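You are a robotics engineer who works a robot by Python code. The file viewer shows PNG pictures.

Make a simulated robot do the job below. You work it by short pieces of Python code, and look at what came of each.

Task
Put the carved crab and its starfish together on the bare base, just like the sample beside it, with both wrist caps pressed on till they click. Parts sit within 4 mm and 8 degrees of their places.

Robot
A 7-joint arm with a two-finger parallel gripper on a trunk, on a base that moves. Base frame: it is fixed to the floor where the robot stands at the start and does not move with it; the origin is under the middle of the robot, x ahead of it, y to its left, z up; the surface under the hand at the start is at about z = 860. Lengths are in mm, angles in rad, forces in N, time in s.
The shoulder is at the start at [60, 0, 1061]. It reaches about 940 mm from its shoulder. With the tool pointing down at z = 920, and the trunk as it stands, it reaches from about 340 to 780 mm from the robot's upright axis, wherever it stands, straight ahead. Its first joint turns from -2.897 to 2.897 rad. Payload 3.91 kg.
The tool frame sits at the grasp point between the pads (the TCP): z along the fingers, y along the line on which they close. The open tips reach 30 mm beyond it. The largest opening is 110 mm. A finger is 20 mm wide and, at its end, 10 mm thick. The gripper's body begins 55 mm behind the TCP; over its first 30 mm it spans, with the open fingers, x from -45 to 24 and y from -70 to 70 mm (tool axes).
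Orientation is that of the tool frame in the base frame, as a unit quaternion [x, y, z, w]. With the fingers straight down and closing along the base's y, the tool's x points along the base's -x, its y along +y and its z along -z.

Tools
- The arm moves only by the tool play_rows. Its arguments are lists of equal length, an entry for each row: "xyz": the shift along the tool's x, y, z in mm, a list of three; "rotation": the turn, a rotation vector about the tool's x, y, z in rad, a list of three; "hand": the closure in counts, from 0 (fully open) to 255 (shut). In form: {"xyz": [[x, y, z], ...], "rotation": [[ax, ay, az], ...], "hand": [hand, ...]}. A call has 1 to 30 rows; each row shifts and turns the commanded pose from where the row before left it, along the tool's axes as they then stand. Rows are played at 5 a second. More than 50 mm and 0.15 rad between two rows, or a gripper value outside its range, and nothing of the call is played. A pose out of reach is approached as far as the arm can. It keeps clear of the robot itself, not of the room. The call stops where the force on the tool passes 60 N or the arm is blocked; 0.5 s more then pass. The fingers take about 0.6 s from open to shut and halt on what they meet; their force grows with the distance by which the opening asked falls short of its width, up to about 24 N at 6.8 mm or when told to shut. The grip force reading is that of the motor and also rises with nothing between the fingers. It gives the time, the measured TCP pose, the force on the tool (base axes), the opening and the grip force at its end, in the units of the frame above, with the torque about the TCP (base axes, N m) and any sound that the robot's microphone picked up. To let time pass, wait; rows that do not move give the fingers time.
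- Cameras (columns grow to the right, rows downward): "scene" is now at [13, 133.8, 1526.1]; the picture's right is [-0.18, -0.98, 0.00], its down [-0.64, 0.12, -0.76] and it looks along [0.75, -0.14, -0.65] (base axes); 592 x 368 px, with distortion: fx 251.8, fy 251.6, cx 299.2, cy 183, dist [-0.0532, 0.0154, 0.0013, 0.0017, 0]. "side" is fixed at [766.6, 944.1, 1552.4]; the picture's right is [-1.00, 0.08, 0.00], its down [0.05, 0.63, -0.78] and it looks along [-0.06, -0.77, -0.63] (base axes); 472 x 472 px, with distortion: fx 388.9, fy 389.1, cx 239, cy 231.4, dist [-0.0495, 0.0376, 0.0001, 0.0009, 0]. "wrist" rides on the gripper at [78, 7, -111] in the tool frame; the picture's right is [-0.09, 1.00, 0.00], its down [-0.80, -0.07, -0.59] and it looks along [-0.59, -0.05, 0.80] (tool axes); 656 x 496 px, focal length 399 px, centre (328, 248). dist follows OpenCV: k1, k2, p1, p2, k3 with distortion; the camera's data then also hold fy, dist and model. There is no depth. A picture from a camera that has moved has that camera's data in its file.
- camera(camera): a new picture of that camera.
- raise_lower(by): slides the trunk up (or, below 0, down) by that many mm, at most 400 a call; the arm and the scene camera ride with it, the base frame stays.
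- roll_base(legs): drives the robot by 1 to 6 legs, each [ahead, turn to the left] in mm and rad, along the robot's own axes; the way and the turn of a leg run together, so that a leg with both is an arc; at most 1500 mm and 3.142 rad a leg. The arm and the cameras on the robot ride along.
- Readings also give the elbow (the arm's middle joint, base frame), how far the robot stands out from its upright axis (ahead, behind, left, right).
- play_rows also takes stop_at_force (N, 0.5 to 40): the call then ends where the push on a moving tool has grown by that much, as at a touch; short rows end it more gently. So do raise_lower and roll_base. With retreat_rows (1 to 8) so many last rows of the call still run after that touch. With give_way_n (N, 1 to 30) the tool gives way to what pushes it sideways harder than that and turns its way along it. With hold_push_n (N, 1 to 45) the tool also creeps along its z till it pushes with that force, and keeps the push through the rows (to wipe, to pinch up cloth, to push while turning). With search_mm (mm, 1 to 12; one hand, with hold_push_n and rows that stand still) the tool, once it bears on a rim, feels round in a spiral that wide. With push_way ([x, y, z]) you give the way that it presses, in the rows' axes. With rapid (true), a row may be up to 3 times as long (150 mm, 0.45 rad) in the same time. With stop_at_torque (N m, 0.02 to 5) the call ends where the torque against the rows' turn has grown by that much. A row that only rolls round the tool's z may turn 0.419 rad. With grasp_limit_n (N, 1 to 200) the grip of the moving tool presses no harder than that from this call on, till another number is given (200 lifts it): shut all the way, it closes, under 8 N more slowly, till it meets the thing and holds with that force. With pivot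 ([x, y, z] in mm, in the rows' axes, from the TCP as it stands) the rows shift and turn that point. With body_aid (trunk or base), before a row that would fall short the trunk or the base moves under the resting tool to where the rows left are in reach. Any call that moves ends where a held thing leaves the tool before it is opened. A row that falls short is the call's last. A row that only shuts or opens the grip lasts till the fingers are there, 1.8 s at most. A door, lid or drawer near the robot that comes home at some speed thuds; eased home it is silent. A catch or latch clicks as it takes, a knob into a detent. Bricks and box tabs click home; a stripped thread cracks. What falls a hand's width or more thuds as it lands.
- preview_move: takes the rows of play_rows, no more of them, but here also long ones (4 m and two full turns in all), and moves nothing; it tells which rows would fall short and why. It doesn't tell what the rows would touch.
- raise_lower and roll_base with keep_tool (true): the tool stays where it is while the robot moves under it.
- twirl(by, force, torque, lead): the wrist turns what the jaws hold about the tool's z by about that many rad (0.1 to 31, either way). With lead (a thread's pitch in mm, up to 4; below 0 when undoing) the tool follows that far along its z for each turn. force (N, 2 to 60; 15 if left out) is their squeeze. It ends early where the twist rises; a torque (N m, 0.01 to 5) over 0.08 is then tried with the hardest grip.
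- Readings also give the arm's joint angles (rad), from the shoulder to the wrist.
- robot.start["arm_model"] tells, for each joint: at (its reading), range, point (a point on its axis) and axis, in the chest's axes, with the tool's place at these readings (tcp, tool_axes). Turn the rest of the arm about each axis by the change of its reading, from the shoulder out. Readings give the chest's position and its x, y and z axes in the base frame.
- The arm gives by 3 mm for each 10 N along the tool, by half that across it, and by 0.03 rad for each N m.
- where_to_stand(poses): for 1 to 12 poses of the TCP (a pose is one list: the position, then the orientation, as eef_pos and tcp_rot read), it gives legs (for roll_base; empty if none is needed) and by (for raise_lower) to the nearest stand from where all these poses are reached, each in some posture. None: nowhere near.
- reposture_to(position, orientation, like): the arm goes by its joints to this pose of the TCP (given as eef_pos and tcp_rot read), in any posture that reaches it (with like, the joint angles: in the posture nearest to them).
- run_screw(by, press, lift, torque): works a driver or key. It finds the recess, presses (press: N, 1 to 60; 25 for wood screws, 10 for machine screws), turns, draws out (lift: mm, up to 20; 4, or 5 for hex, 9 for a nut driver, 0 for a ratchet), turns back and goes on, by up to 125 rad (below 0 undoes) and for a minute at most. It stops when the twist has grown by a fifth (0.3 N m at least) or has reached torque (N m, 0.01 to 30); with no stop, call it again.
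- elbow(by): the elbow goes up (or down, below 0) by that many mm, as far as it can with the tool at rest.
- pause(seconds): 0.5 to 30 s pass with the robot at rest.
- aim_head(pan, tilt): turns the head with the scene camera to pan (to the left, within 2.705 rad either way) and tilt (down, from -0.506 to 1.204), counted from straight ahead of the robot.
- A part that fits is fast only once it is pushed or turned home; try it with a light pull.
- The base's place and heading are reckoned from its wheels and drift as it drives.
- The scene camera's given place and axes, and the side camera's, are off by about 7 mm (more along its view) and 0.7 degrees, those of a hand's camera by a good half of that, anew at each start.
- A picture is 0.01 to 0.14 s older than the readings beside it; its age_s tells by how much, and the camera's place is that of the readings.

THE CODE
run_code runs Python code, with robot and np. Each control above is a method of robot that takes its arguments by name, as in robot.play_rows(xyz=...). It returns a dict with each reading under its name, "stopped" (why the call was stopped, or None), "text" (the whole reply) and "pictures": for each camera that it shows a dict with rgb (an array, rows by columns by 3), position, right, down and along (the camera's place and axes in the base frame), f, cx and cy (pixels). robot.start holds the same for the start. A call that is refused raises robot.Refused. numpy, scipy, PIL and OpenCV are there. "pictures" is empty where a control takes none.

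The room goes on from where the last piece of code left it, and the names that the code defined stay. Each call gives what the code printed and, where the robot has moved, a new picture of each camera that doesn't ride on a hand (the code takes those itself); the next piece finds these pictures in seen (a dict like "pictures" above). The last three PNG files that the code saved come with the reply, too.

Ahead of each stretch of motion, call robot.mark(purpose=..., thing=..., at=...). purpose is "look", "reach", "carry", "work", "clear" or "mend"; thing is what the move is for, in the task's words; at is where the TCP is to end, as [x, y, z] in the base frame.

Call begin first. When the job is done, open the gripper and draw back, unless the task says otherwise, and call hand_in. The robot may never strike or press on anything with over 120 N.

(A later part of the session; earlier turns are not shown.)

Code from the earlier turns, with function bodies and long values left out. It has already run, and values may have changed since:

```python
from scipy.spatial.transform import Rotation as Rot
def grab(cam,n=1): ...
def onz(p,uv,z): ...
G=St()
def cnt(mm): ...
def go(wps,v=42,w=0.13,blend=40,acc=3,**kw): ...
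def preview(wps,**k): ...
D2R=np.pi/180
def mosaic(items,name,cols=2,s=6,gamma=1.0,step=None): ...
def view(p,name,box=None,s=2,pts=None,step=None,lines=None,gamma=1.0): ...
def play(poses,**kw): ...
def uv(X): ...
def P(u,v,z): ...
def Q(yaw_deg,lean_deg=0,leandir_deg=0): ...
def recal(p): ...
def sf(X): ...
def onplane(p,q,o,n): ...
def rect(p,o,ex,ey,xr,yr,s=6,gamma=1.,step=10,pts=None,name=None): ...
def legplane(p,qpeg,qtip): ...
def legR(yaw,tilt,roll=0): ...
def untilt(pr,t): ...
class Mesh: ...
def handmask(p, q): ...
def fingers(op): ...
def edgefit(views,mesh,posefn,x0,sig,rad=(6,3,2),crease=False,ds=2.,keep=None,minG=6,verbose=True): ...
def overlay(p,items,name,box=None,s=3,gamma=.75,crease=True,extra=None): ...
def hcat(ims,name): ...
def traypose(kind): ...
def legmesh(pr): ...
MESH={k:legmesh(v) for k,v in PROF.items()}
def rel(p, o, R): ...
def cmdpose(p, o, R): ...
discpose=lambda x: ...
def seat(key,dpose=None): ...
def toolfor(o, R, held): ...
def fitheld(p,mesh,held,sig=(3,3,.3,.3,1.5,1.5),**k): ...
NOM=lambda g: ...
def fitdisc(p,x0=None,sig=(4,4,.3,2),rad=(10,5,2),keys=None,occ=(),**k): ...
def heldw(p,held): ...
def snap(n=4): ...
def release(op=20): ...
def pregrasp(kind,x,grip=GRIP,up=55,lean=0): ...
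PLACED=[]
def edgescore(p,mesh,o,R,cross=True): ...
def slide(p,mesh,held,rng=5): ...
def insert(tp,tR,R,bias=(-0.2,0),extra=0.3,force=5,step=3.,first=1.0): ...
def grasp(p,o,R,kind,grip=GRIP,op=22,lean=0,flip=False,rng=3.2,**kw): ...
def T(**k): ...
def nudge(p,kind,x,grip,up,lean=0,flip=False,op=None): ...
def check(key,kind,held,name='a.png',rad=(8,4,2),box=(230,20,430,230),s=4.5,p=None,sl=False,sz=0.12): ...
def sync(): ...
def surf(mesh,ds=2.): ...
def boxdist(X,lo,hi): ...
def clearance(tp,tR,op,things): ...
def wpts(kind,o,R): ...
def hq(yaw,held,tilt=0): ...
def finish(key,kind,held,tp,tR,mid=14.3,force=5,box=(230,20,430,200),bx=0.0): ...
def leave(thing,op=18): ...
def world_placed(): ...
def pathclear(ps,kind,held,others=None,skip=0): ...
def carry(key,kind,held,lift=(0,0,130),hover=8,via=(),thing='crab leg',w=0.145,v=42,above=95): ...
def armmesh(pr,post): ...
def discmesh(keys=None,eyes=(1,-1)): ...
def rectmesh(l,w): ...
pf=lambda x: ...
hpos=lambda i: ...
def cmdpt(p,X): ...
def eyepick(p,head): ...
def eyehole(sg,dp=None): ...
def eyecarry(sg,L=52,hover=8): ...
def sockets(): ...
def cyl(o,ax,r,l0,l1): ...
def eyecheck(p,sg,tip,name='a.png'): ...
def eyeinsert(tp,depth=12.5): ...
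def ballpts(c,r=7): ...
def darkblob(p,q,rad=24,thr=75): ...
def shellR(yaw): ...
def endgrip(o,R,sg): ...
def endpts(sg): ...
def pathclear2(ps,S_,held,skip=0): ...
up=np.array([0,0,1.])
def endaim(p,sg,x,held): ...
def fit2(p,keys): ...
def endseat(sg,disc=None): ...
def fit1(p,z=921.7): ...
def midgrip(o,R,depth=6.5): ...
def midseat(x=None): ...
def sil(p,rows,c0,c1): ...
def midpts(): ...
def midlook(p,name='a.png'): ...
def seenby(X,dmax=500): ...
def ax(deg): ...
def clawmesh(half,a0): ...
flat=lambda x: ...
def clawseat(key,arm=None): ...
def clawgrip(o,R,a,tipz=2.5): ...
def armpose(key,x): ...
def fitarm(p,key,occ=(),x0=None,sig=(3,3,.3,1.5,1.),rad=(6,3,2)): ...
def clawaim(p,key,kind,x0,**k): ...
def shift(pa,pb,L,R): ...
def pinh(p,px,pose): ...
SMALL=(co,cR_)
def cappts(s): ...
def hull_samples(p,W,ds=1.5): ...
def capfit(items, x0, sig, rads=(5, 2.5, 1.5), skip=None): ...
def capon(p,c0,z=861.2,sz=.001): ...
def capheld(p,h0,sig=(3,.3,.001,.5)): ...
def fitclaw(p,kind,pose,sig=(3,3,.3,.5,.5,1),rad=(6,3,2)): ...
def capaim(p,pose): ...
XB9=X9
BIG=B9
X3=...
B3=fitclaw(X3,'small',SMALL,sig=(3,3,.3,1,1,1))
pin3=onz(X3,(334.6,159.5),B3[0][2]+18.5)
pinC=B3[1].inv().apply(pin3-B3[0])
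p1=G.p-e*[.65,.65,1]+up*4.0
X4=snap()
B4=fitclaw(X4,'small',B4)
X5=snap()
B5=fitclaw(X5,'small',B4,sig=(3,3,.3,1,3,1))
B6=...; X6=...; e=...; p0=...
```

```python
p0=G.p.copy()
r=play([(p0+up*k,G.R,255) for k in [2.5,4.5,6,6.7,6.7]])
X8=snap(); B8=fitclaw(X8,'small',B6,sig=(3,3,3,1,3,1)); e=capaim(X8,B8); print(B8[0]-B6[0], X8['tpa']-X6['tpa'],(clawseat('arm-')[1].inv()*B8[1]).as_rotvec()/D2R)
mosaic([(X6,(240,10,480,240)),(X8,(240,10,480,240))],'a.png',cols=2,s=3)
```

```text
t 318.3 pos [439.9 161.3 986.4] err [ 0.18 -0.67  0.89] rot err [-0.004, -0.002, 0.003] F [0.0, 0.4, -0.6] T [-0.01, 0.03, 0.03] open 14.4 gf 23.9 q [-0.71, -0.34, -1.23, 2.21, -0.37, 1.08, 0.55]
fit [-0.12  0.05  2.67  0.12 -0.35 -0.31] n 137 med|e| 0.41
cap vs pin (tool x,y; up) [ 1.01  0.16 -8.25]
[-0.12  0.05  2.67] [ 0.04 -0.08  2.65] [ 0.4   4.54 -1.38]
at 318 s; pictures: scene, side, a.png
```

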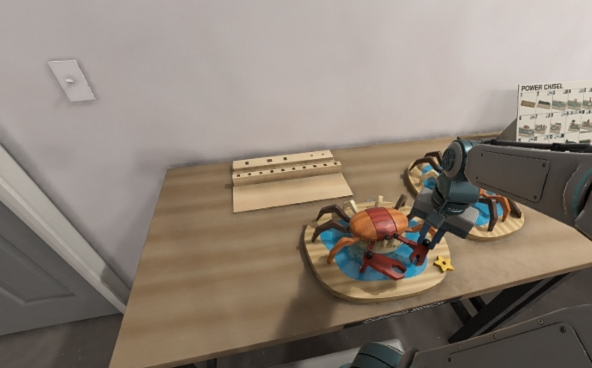

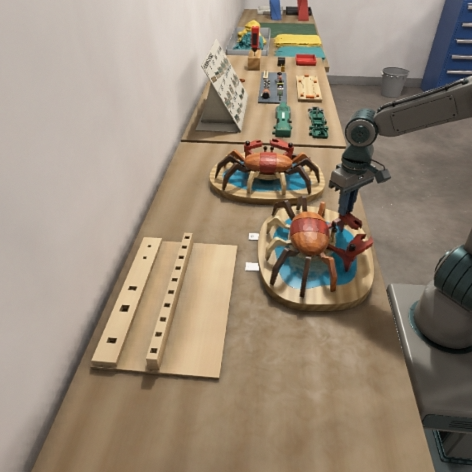

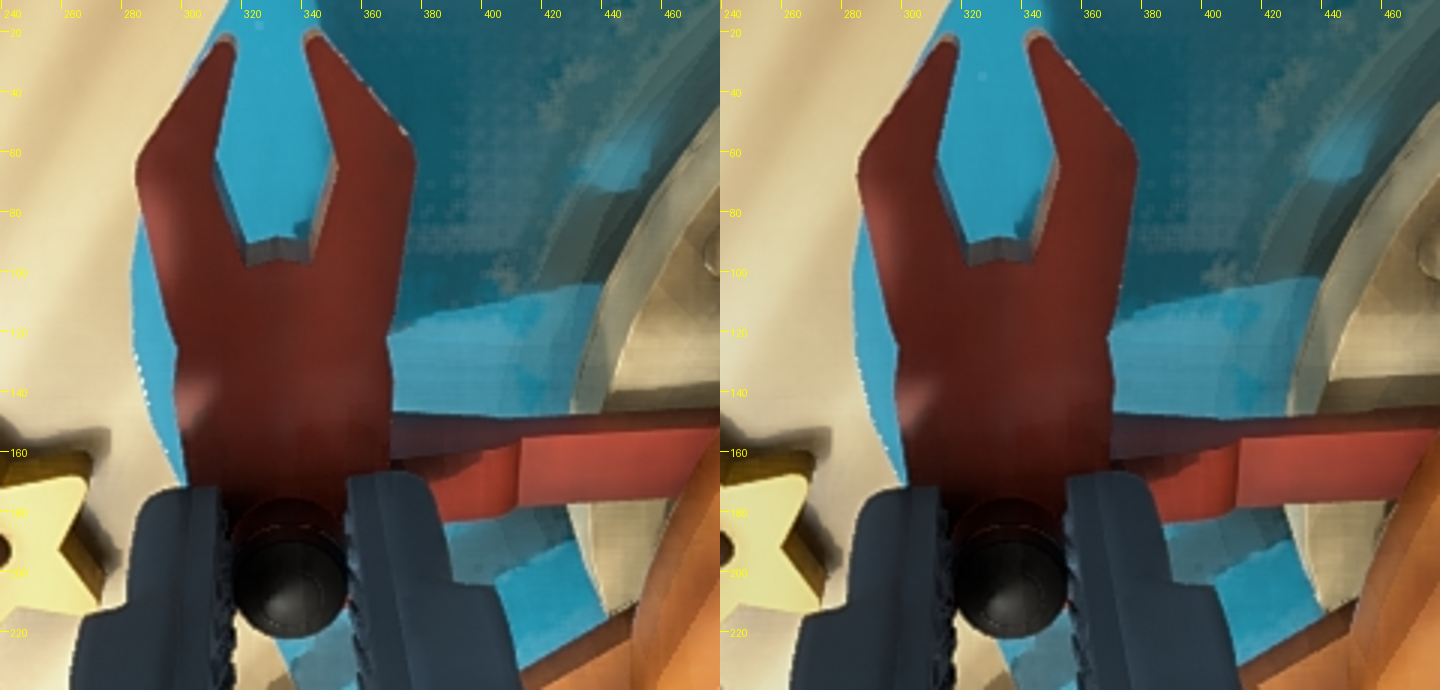

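```python
p0=G.p.copy()
r=play([(p0-up*k,G.R,255) for k in [1.6,3.2]],stop_at_force=3)
back=P(400,255,1170)
robot.mark(purpose='clear',thing='second wrist cap',at=back.tolist())
release(28); sync()
X9=snap(); XS9=X9; B9=fitclaw(X9,'small',B6,sig=(3,3,3,1,3,1)); so0,sR0=clawseat('arm-'); print(sR0.inv().apply(B9[0]-so0),(sR0.inv()*B9[1]).as_rotvec()/D2R)
wps=[(G.p+up*50,G.R,cnt(45)),(back,Q(-10,8,180),cnt(90))]
pv=preview(wps)
if 'every row' in pv['text']:
    r=go(wps)
    XF=snap(6); view(XF,'a.png',(0,0,656,330),2.2)
```

```text
t 318.9 pos [439.8 160.3 983.5] err [ 0.08 -1.67  1.19] rot err [-0.001, -0.002, 0.003] F [0.6, 0.8, 1.5] T [0.0, -0.01, 0.01] open 14.4 gf 24.4 q [-0.72, -0.34, -1.25, 2.21, -0.37, 1.07, 0.55]
t 319.6 pos [438.7 160.8 982.5] err [-1.02 -1.17  0.19] rot err [-0.003, -0.005, 0.003] F [1.0, 0.0, 0.0] T [0.0, 0.01, 0.0] open 28.7 gf 0.1 q [-0.72, -0.34, -1.25, 2.22, -0.37, 1.06, 0.55]
   > mean force: [-0.25, 0.01, 0.34]
fit [-0.19  0.23 -0.33 -0.29 -0.21 -0.23] n 139 med|e| 0.32
[1.98 0.26 1.02] [-0.01  4.69 -1.28]
9 every row is in reach
t 321.8 pos [ 438.   182.9 1170.9] err [ 0.81 -1.19  0.9 ] rot err [0.001, 0.004, 0.001] F [-0.7, 0.2, 0.4] T [0.01, 0.0, -0.01] open 90.5 gf 0.0 q [-0.85, -0.46, -1.01, 1.74, -0.41, 1.79, 0.02]
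at 322 s; pictures: scene, side, a.png
```

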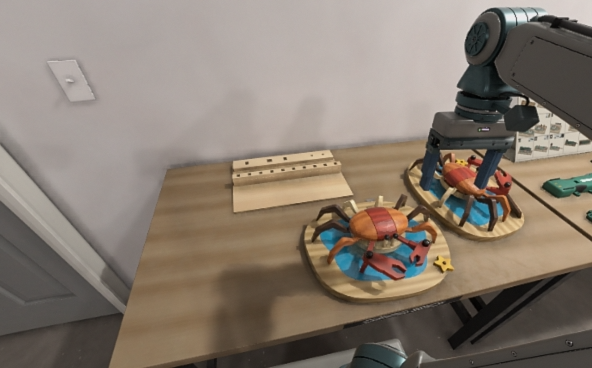

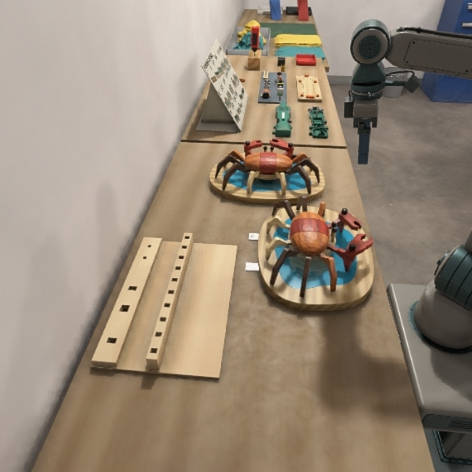

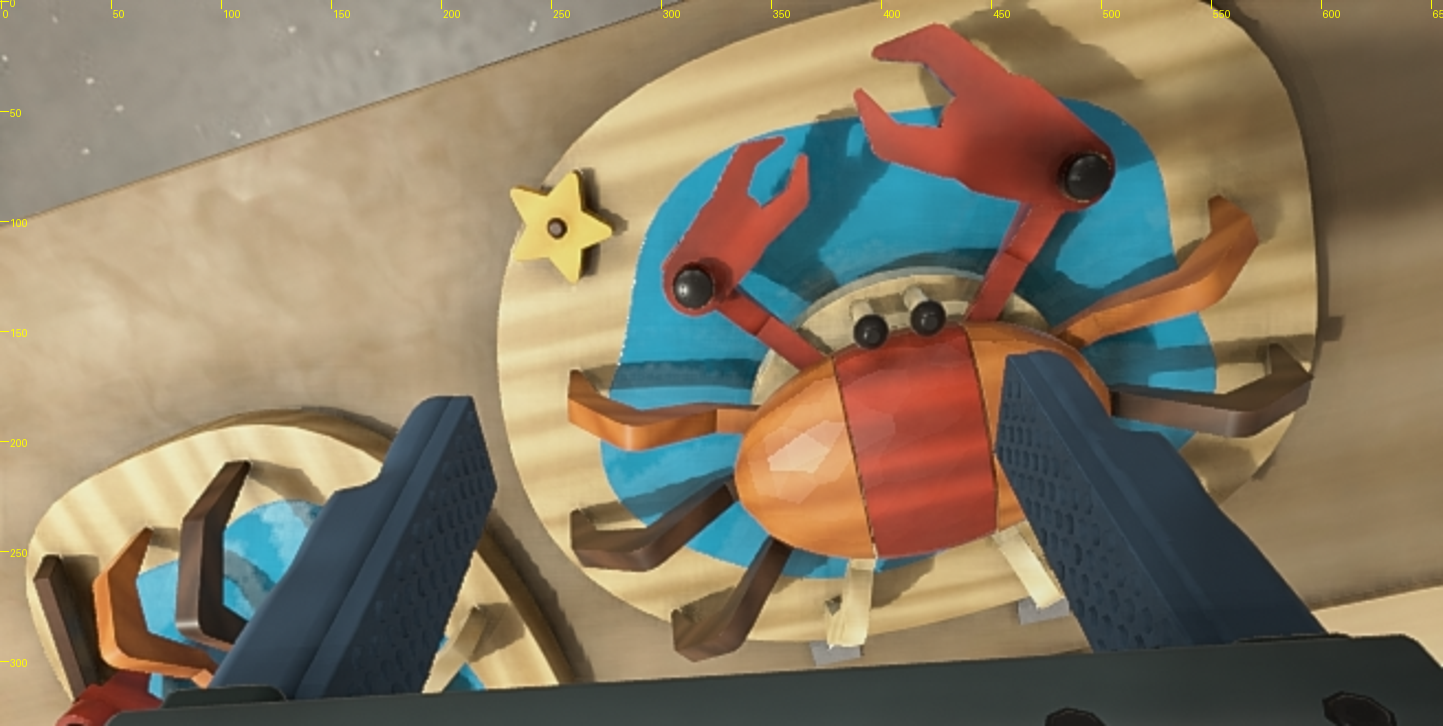

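```python
s=grab('scene',8); s2=grab('side',8)
view(s,'a.png',(290,130,540,315),5.5); view(s2,'b.png',(195,125,390,320),5.5)
items=[]
for kind,pose,key in (('big',BIG,'arm+'),('small',B9,'arm-')):
    B=fitclaw(XF,kind,pose,sig=(3,3,.5,1,1,2),rad=(5,3,2)); so0,sR0=clawseat(key); items.append((MESH[kind],*B))
    print(kind,sR0.inv().apply(B[0]-so0).round(1),((sR0.inv()*B[1]).as_rotvec()/D2R).round(1))
items+=[(MESH[k],*seat(s_)) for s_,k in PLACED]
overlay(XF,items,'c.png',box=(220,0,620,320),s=3.4)
```

```text
fit [-0.75 -1.12 -0.14 -2.38 -0.12  0.3 ] n 181 med|e| 0.27
big [ 2.4 -0.4  0.4] [-0.4  4.7  0.6]
fit [ 0.76 -0.3   0.09 -1.97 -0.02  0.07] n 125 med|e| 0.33
small [ 1.3 -0.3  1.1] [-2.   4.7 -1.1]
at 322 s; pictures: a.png, b.png, c.png
```

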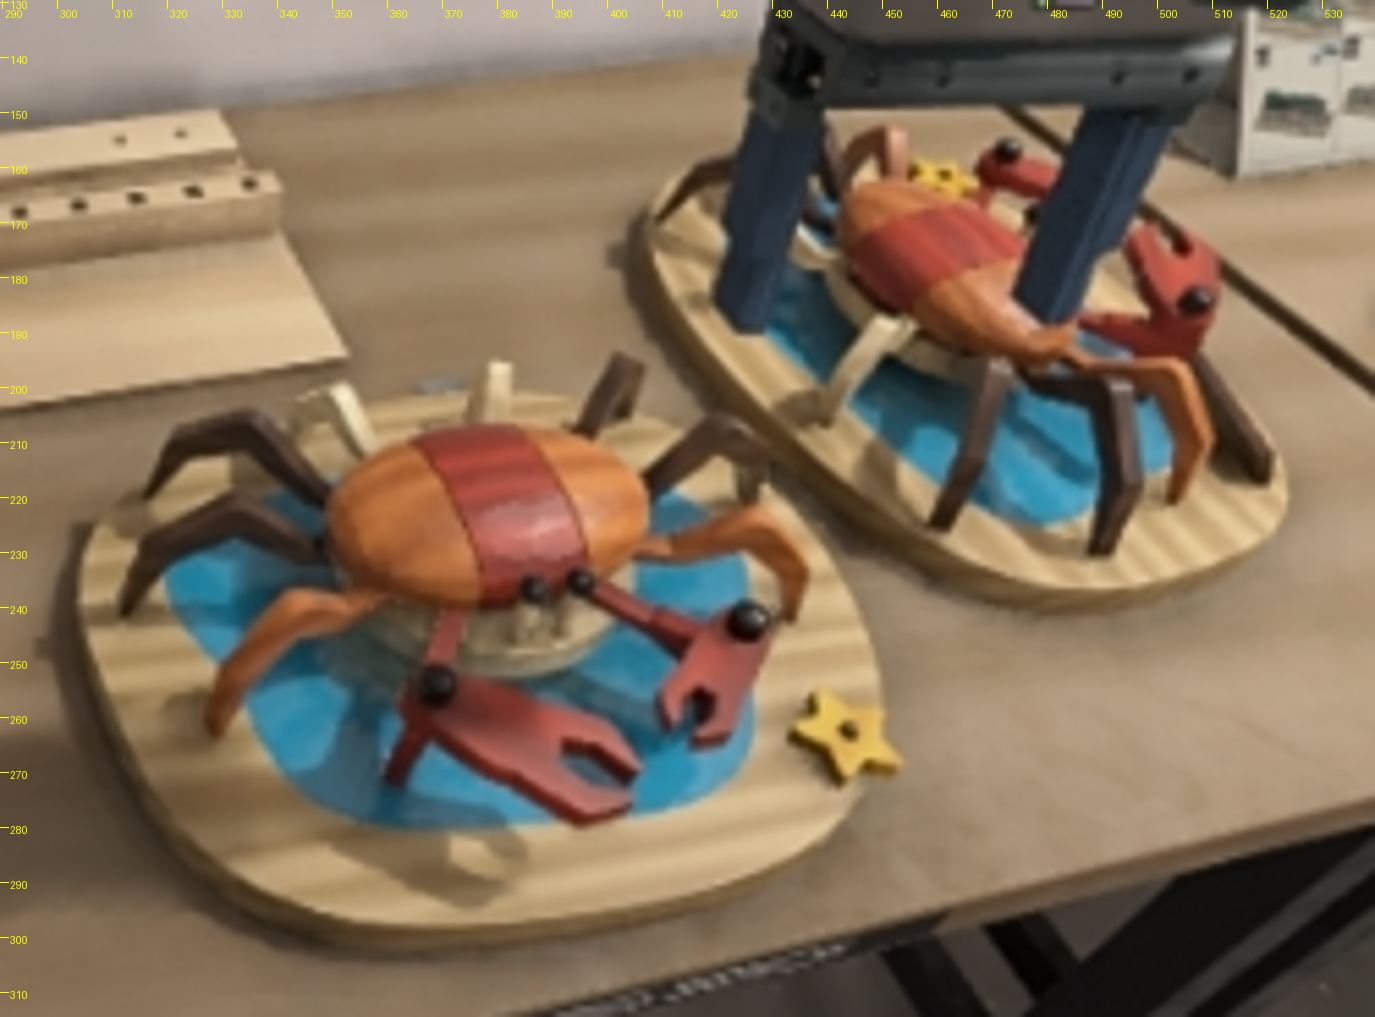

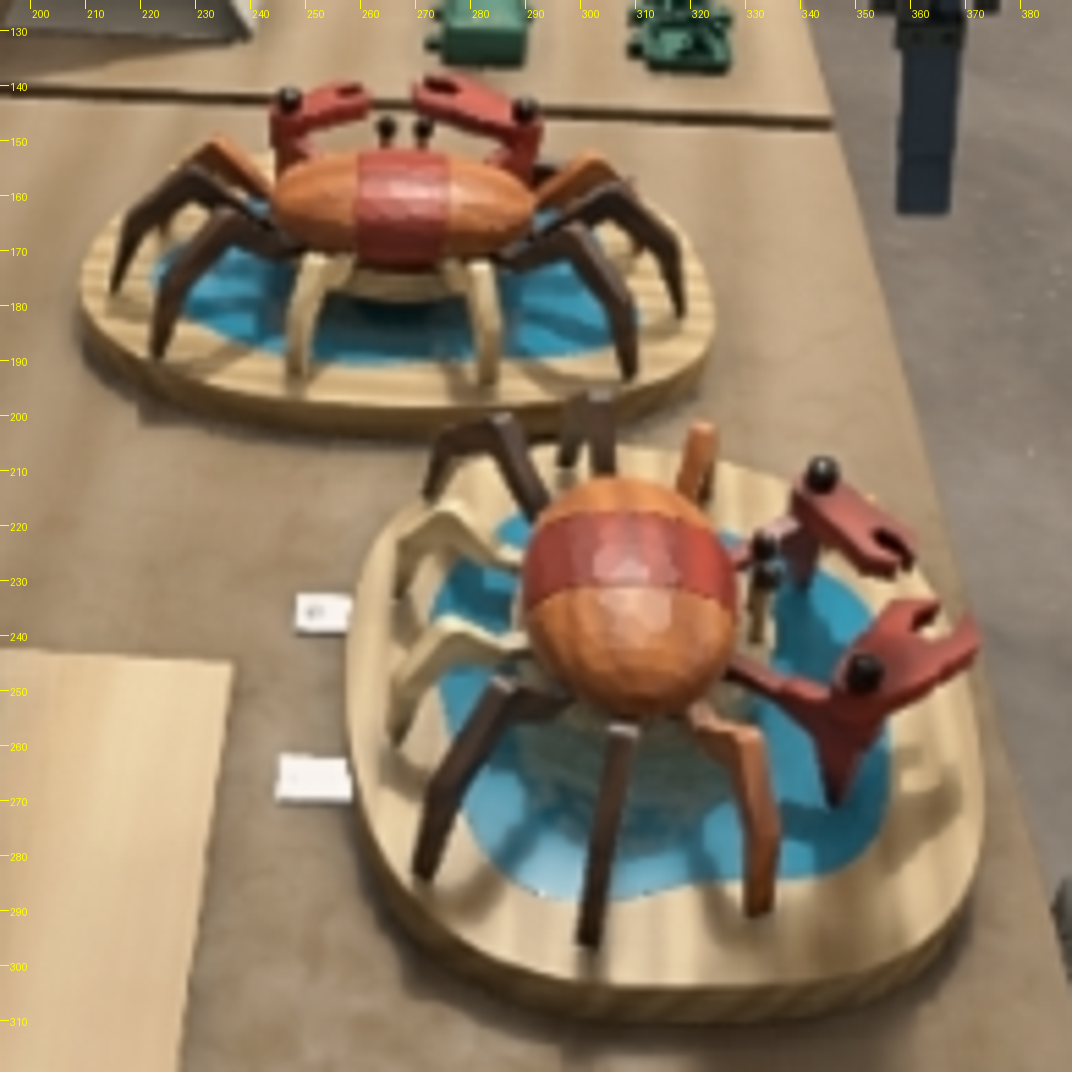

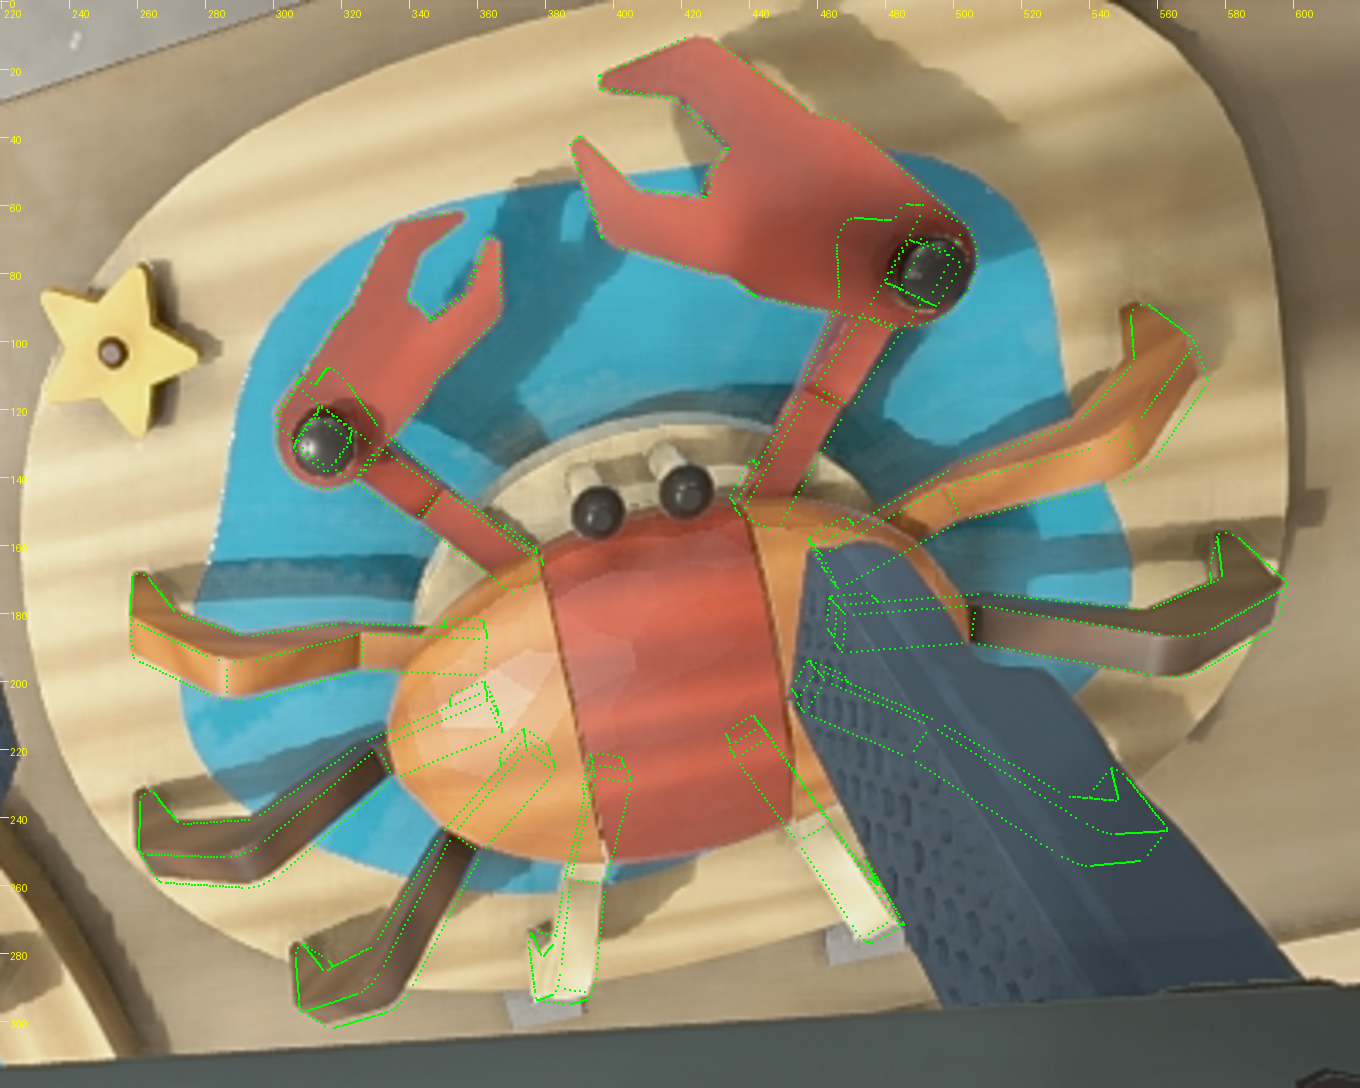

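```python
view(XB9,'a.png',(170,150,210,190),16,gamma=.7)
o,R=discpose(G.disc); so0,sR0=clawseat('arm+')
for dz in (-1,0,1):
    c=onz(XB9,(187.3,166.5),o[2]+9.05+dz); off=c-(o+R.apply([-47.15,26.96,9.05]))
    for a in (0,36):
        d=sR0.inv().apply(BIG[0]+BIG[1].apply([a,0,6])-off-(so0+sR0.apply([a,0,6]))); print(dz,a,d.round(1),np.linalg.norm(d).round(1))
# disc offset in the last picture, from all legs
def legfit(p,s_,k):
    o,R=seat(s_); fn=lambda x:(o+np.r_[x[:2],0],R*Rot.from_euler('z',x[2]*D2R))
    return edgefit([p],MESH[k],fn,np.zeros(3),(3,3,2),crease=True,rad=(4,2),keep=lambda Xs:Xs[:,0]>42,verbose=False)
L=[]
for s_,k in PLACED:
    if k!='arm' and s_!='L3+':
        x=legfit(XF,s_,k); L.append(x); print(s_,x.round(1))
print(np.median(L,0), sR0.inv().apply(np.r_[np.median(L,0)[:2],0]))
```

```text
-1 0 [ 1.7 -1.   1.5] 2.5
-1 36 [ 1.6 -0.8 -1.5] 2.3
0 0 [ 1.3 -0.5  0.5] 1.5
0 36 [ 1.1 -0.4 -2.5] 2.8
1 0 [ 0.8 -0.1 -0.5] 1.0
1 36 [ 0.7  0.  -3.5] 3.6
L2- [-0.4 -0.6 -1. ]
L3- [-1.1 -0.4 -0.6]
L4+ [ 1.6  0.2 -0.9]
L4- [-1.6 -0.6  0.1]
L2+ [-0.5 -1.3  0.2]
L1+ [-0.6 -1.9  1. ]
L1- [-0.6  0.3 -0.3]
[-0.57 -0.61 -0.27] [0.83 0.05 0.  ]
at 322 s; pictures: a.png
```

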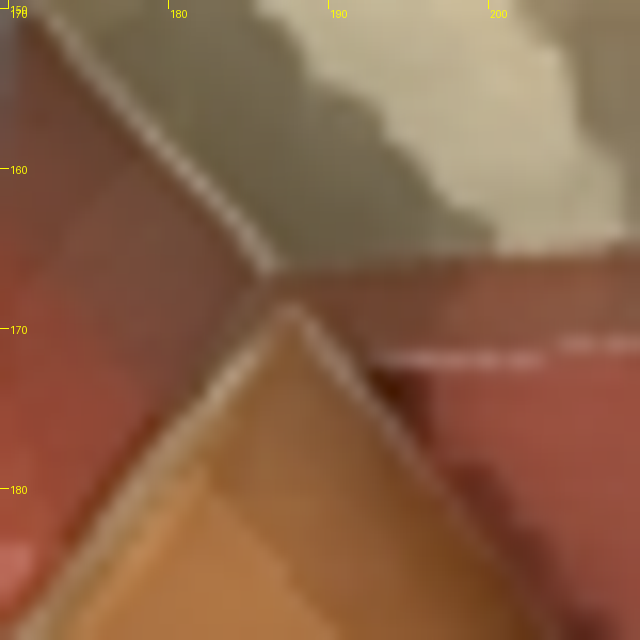

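Request:
hand_in()

```text
Handed in.
```

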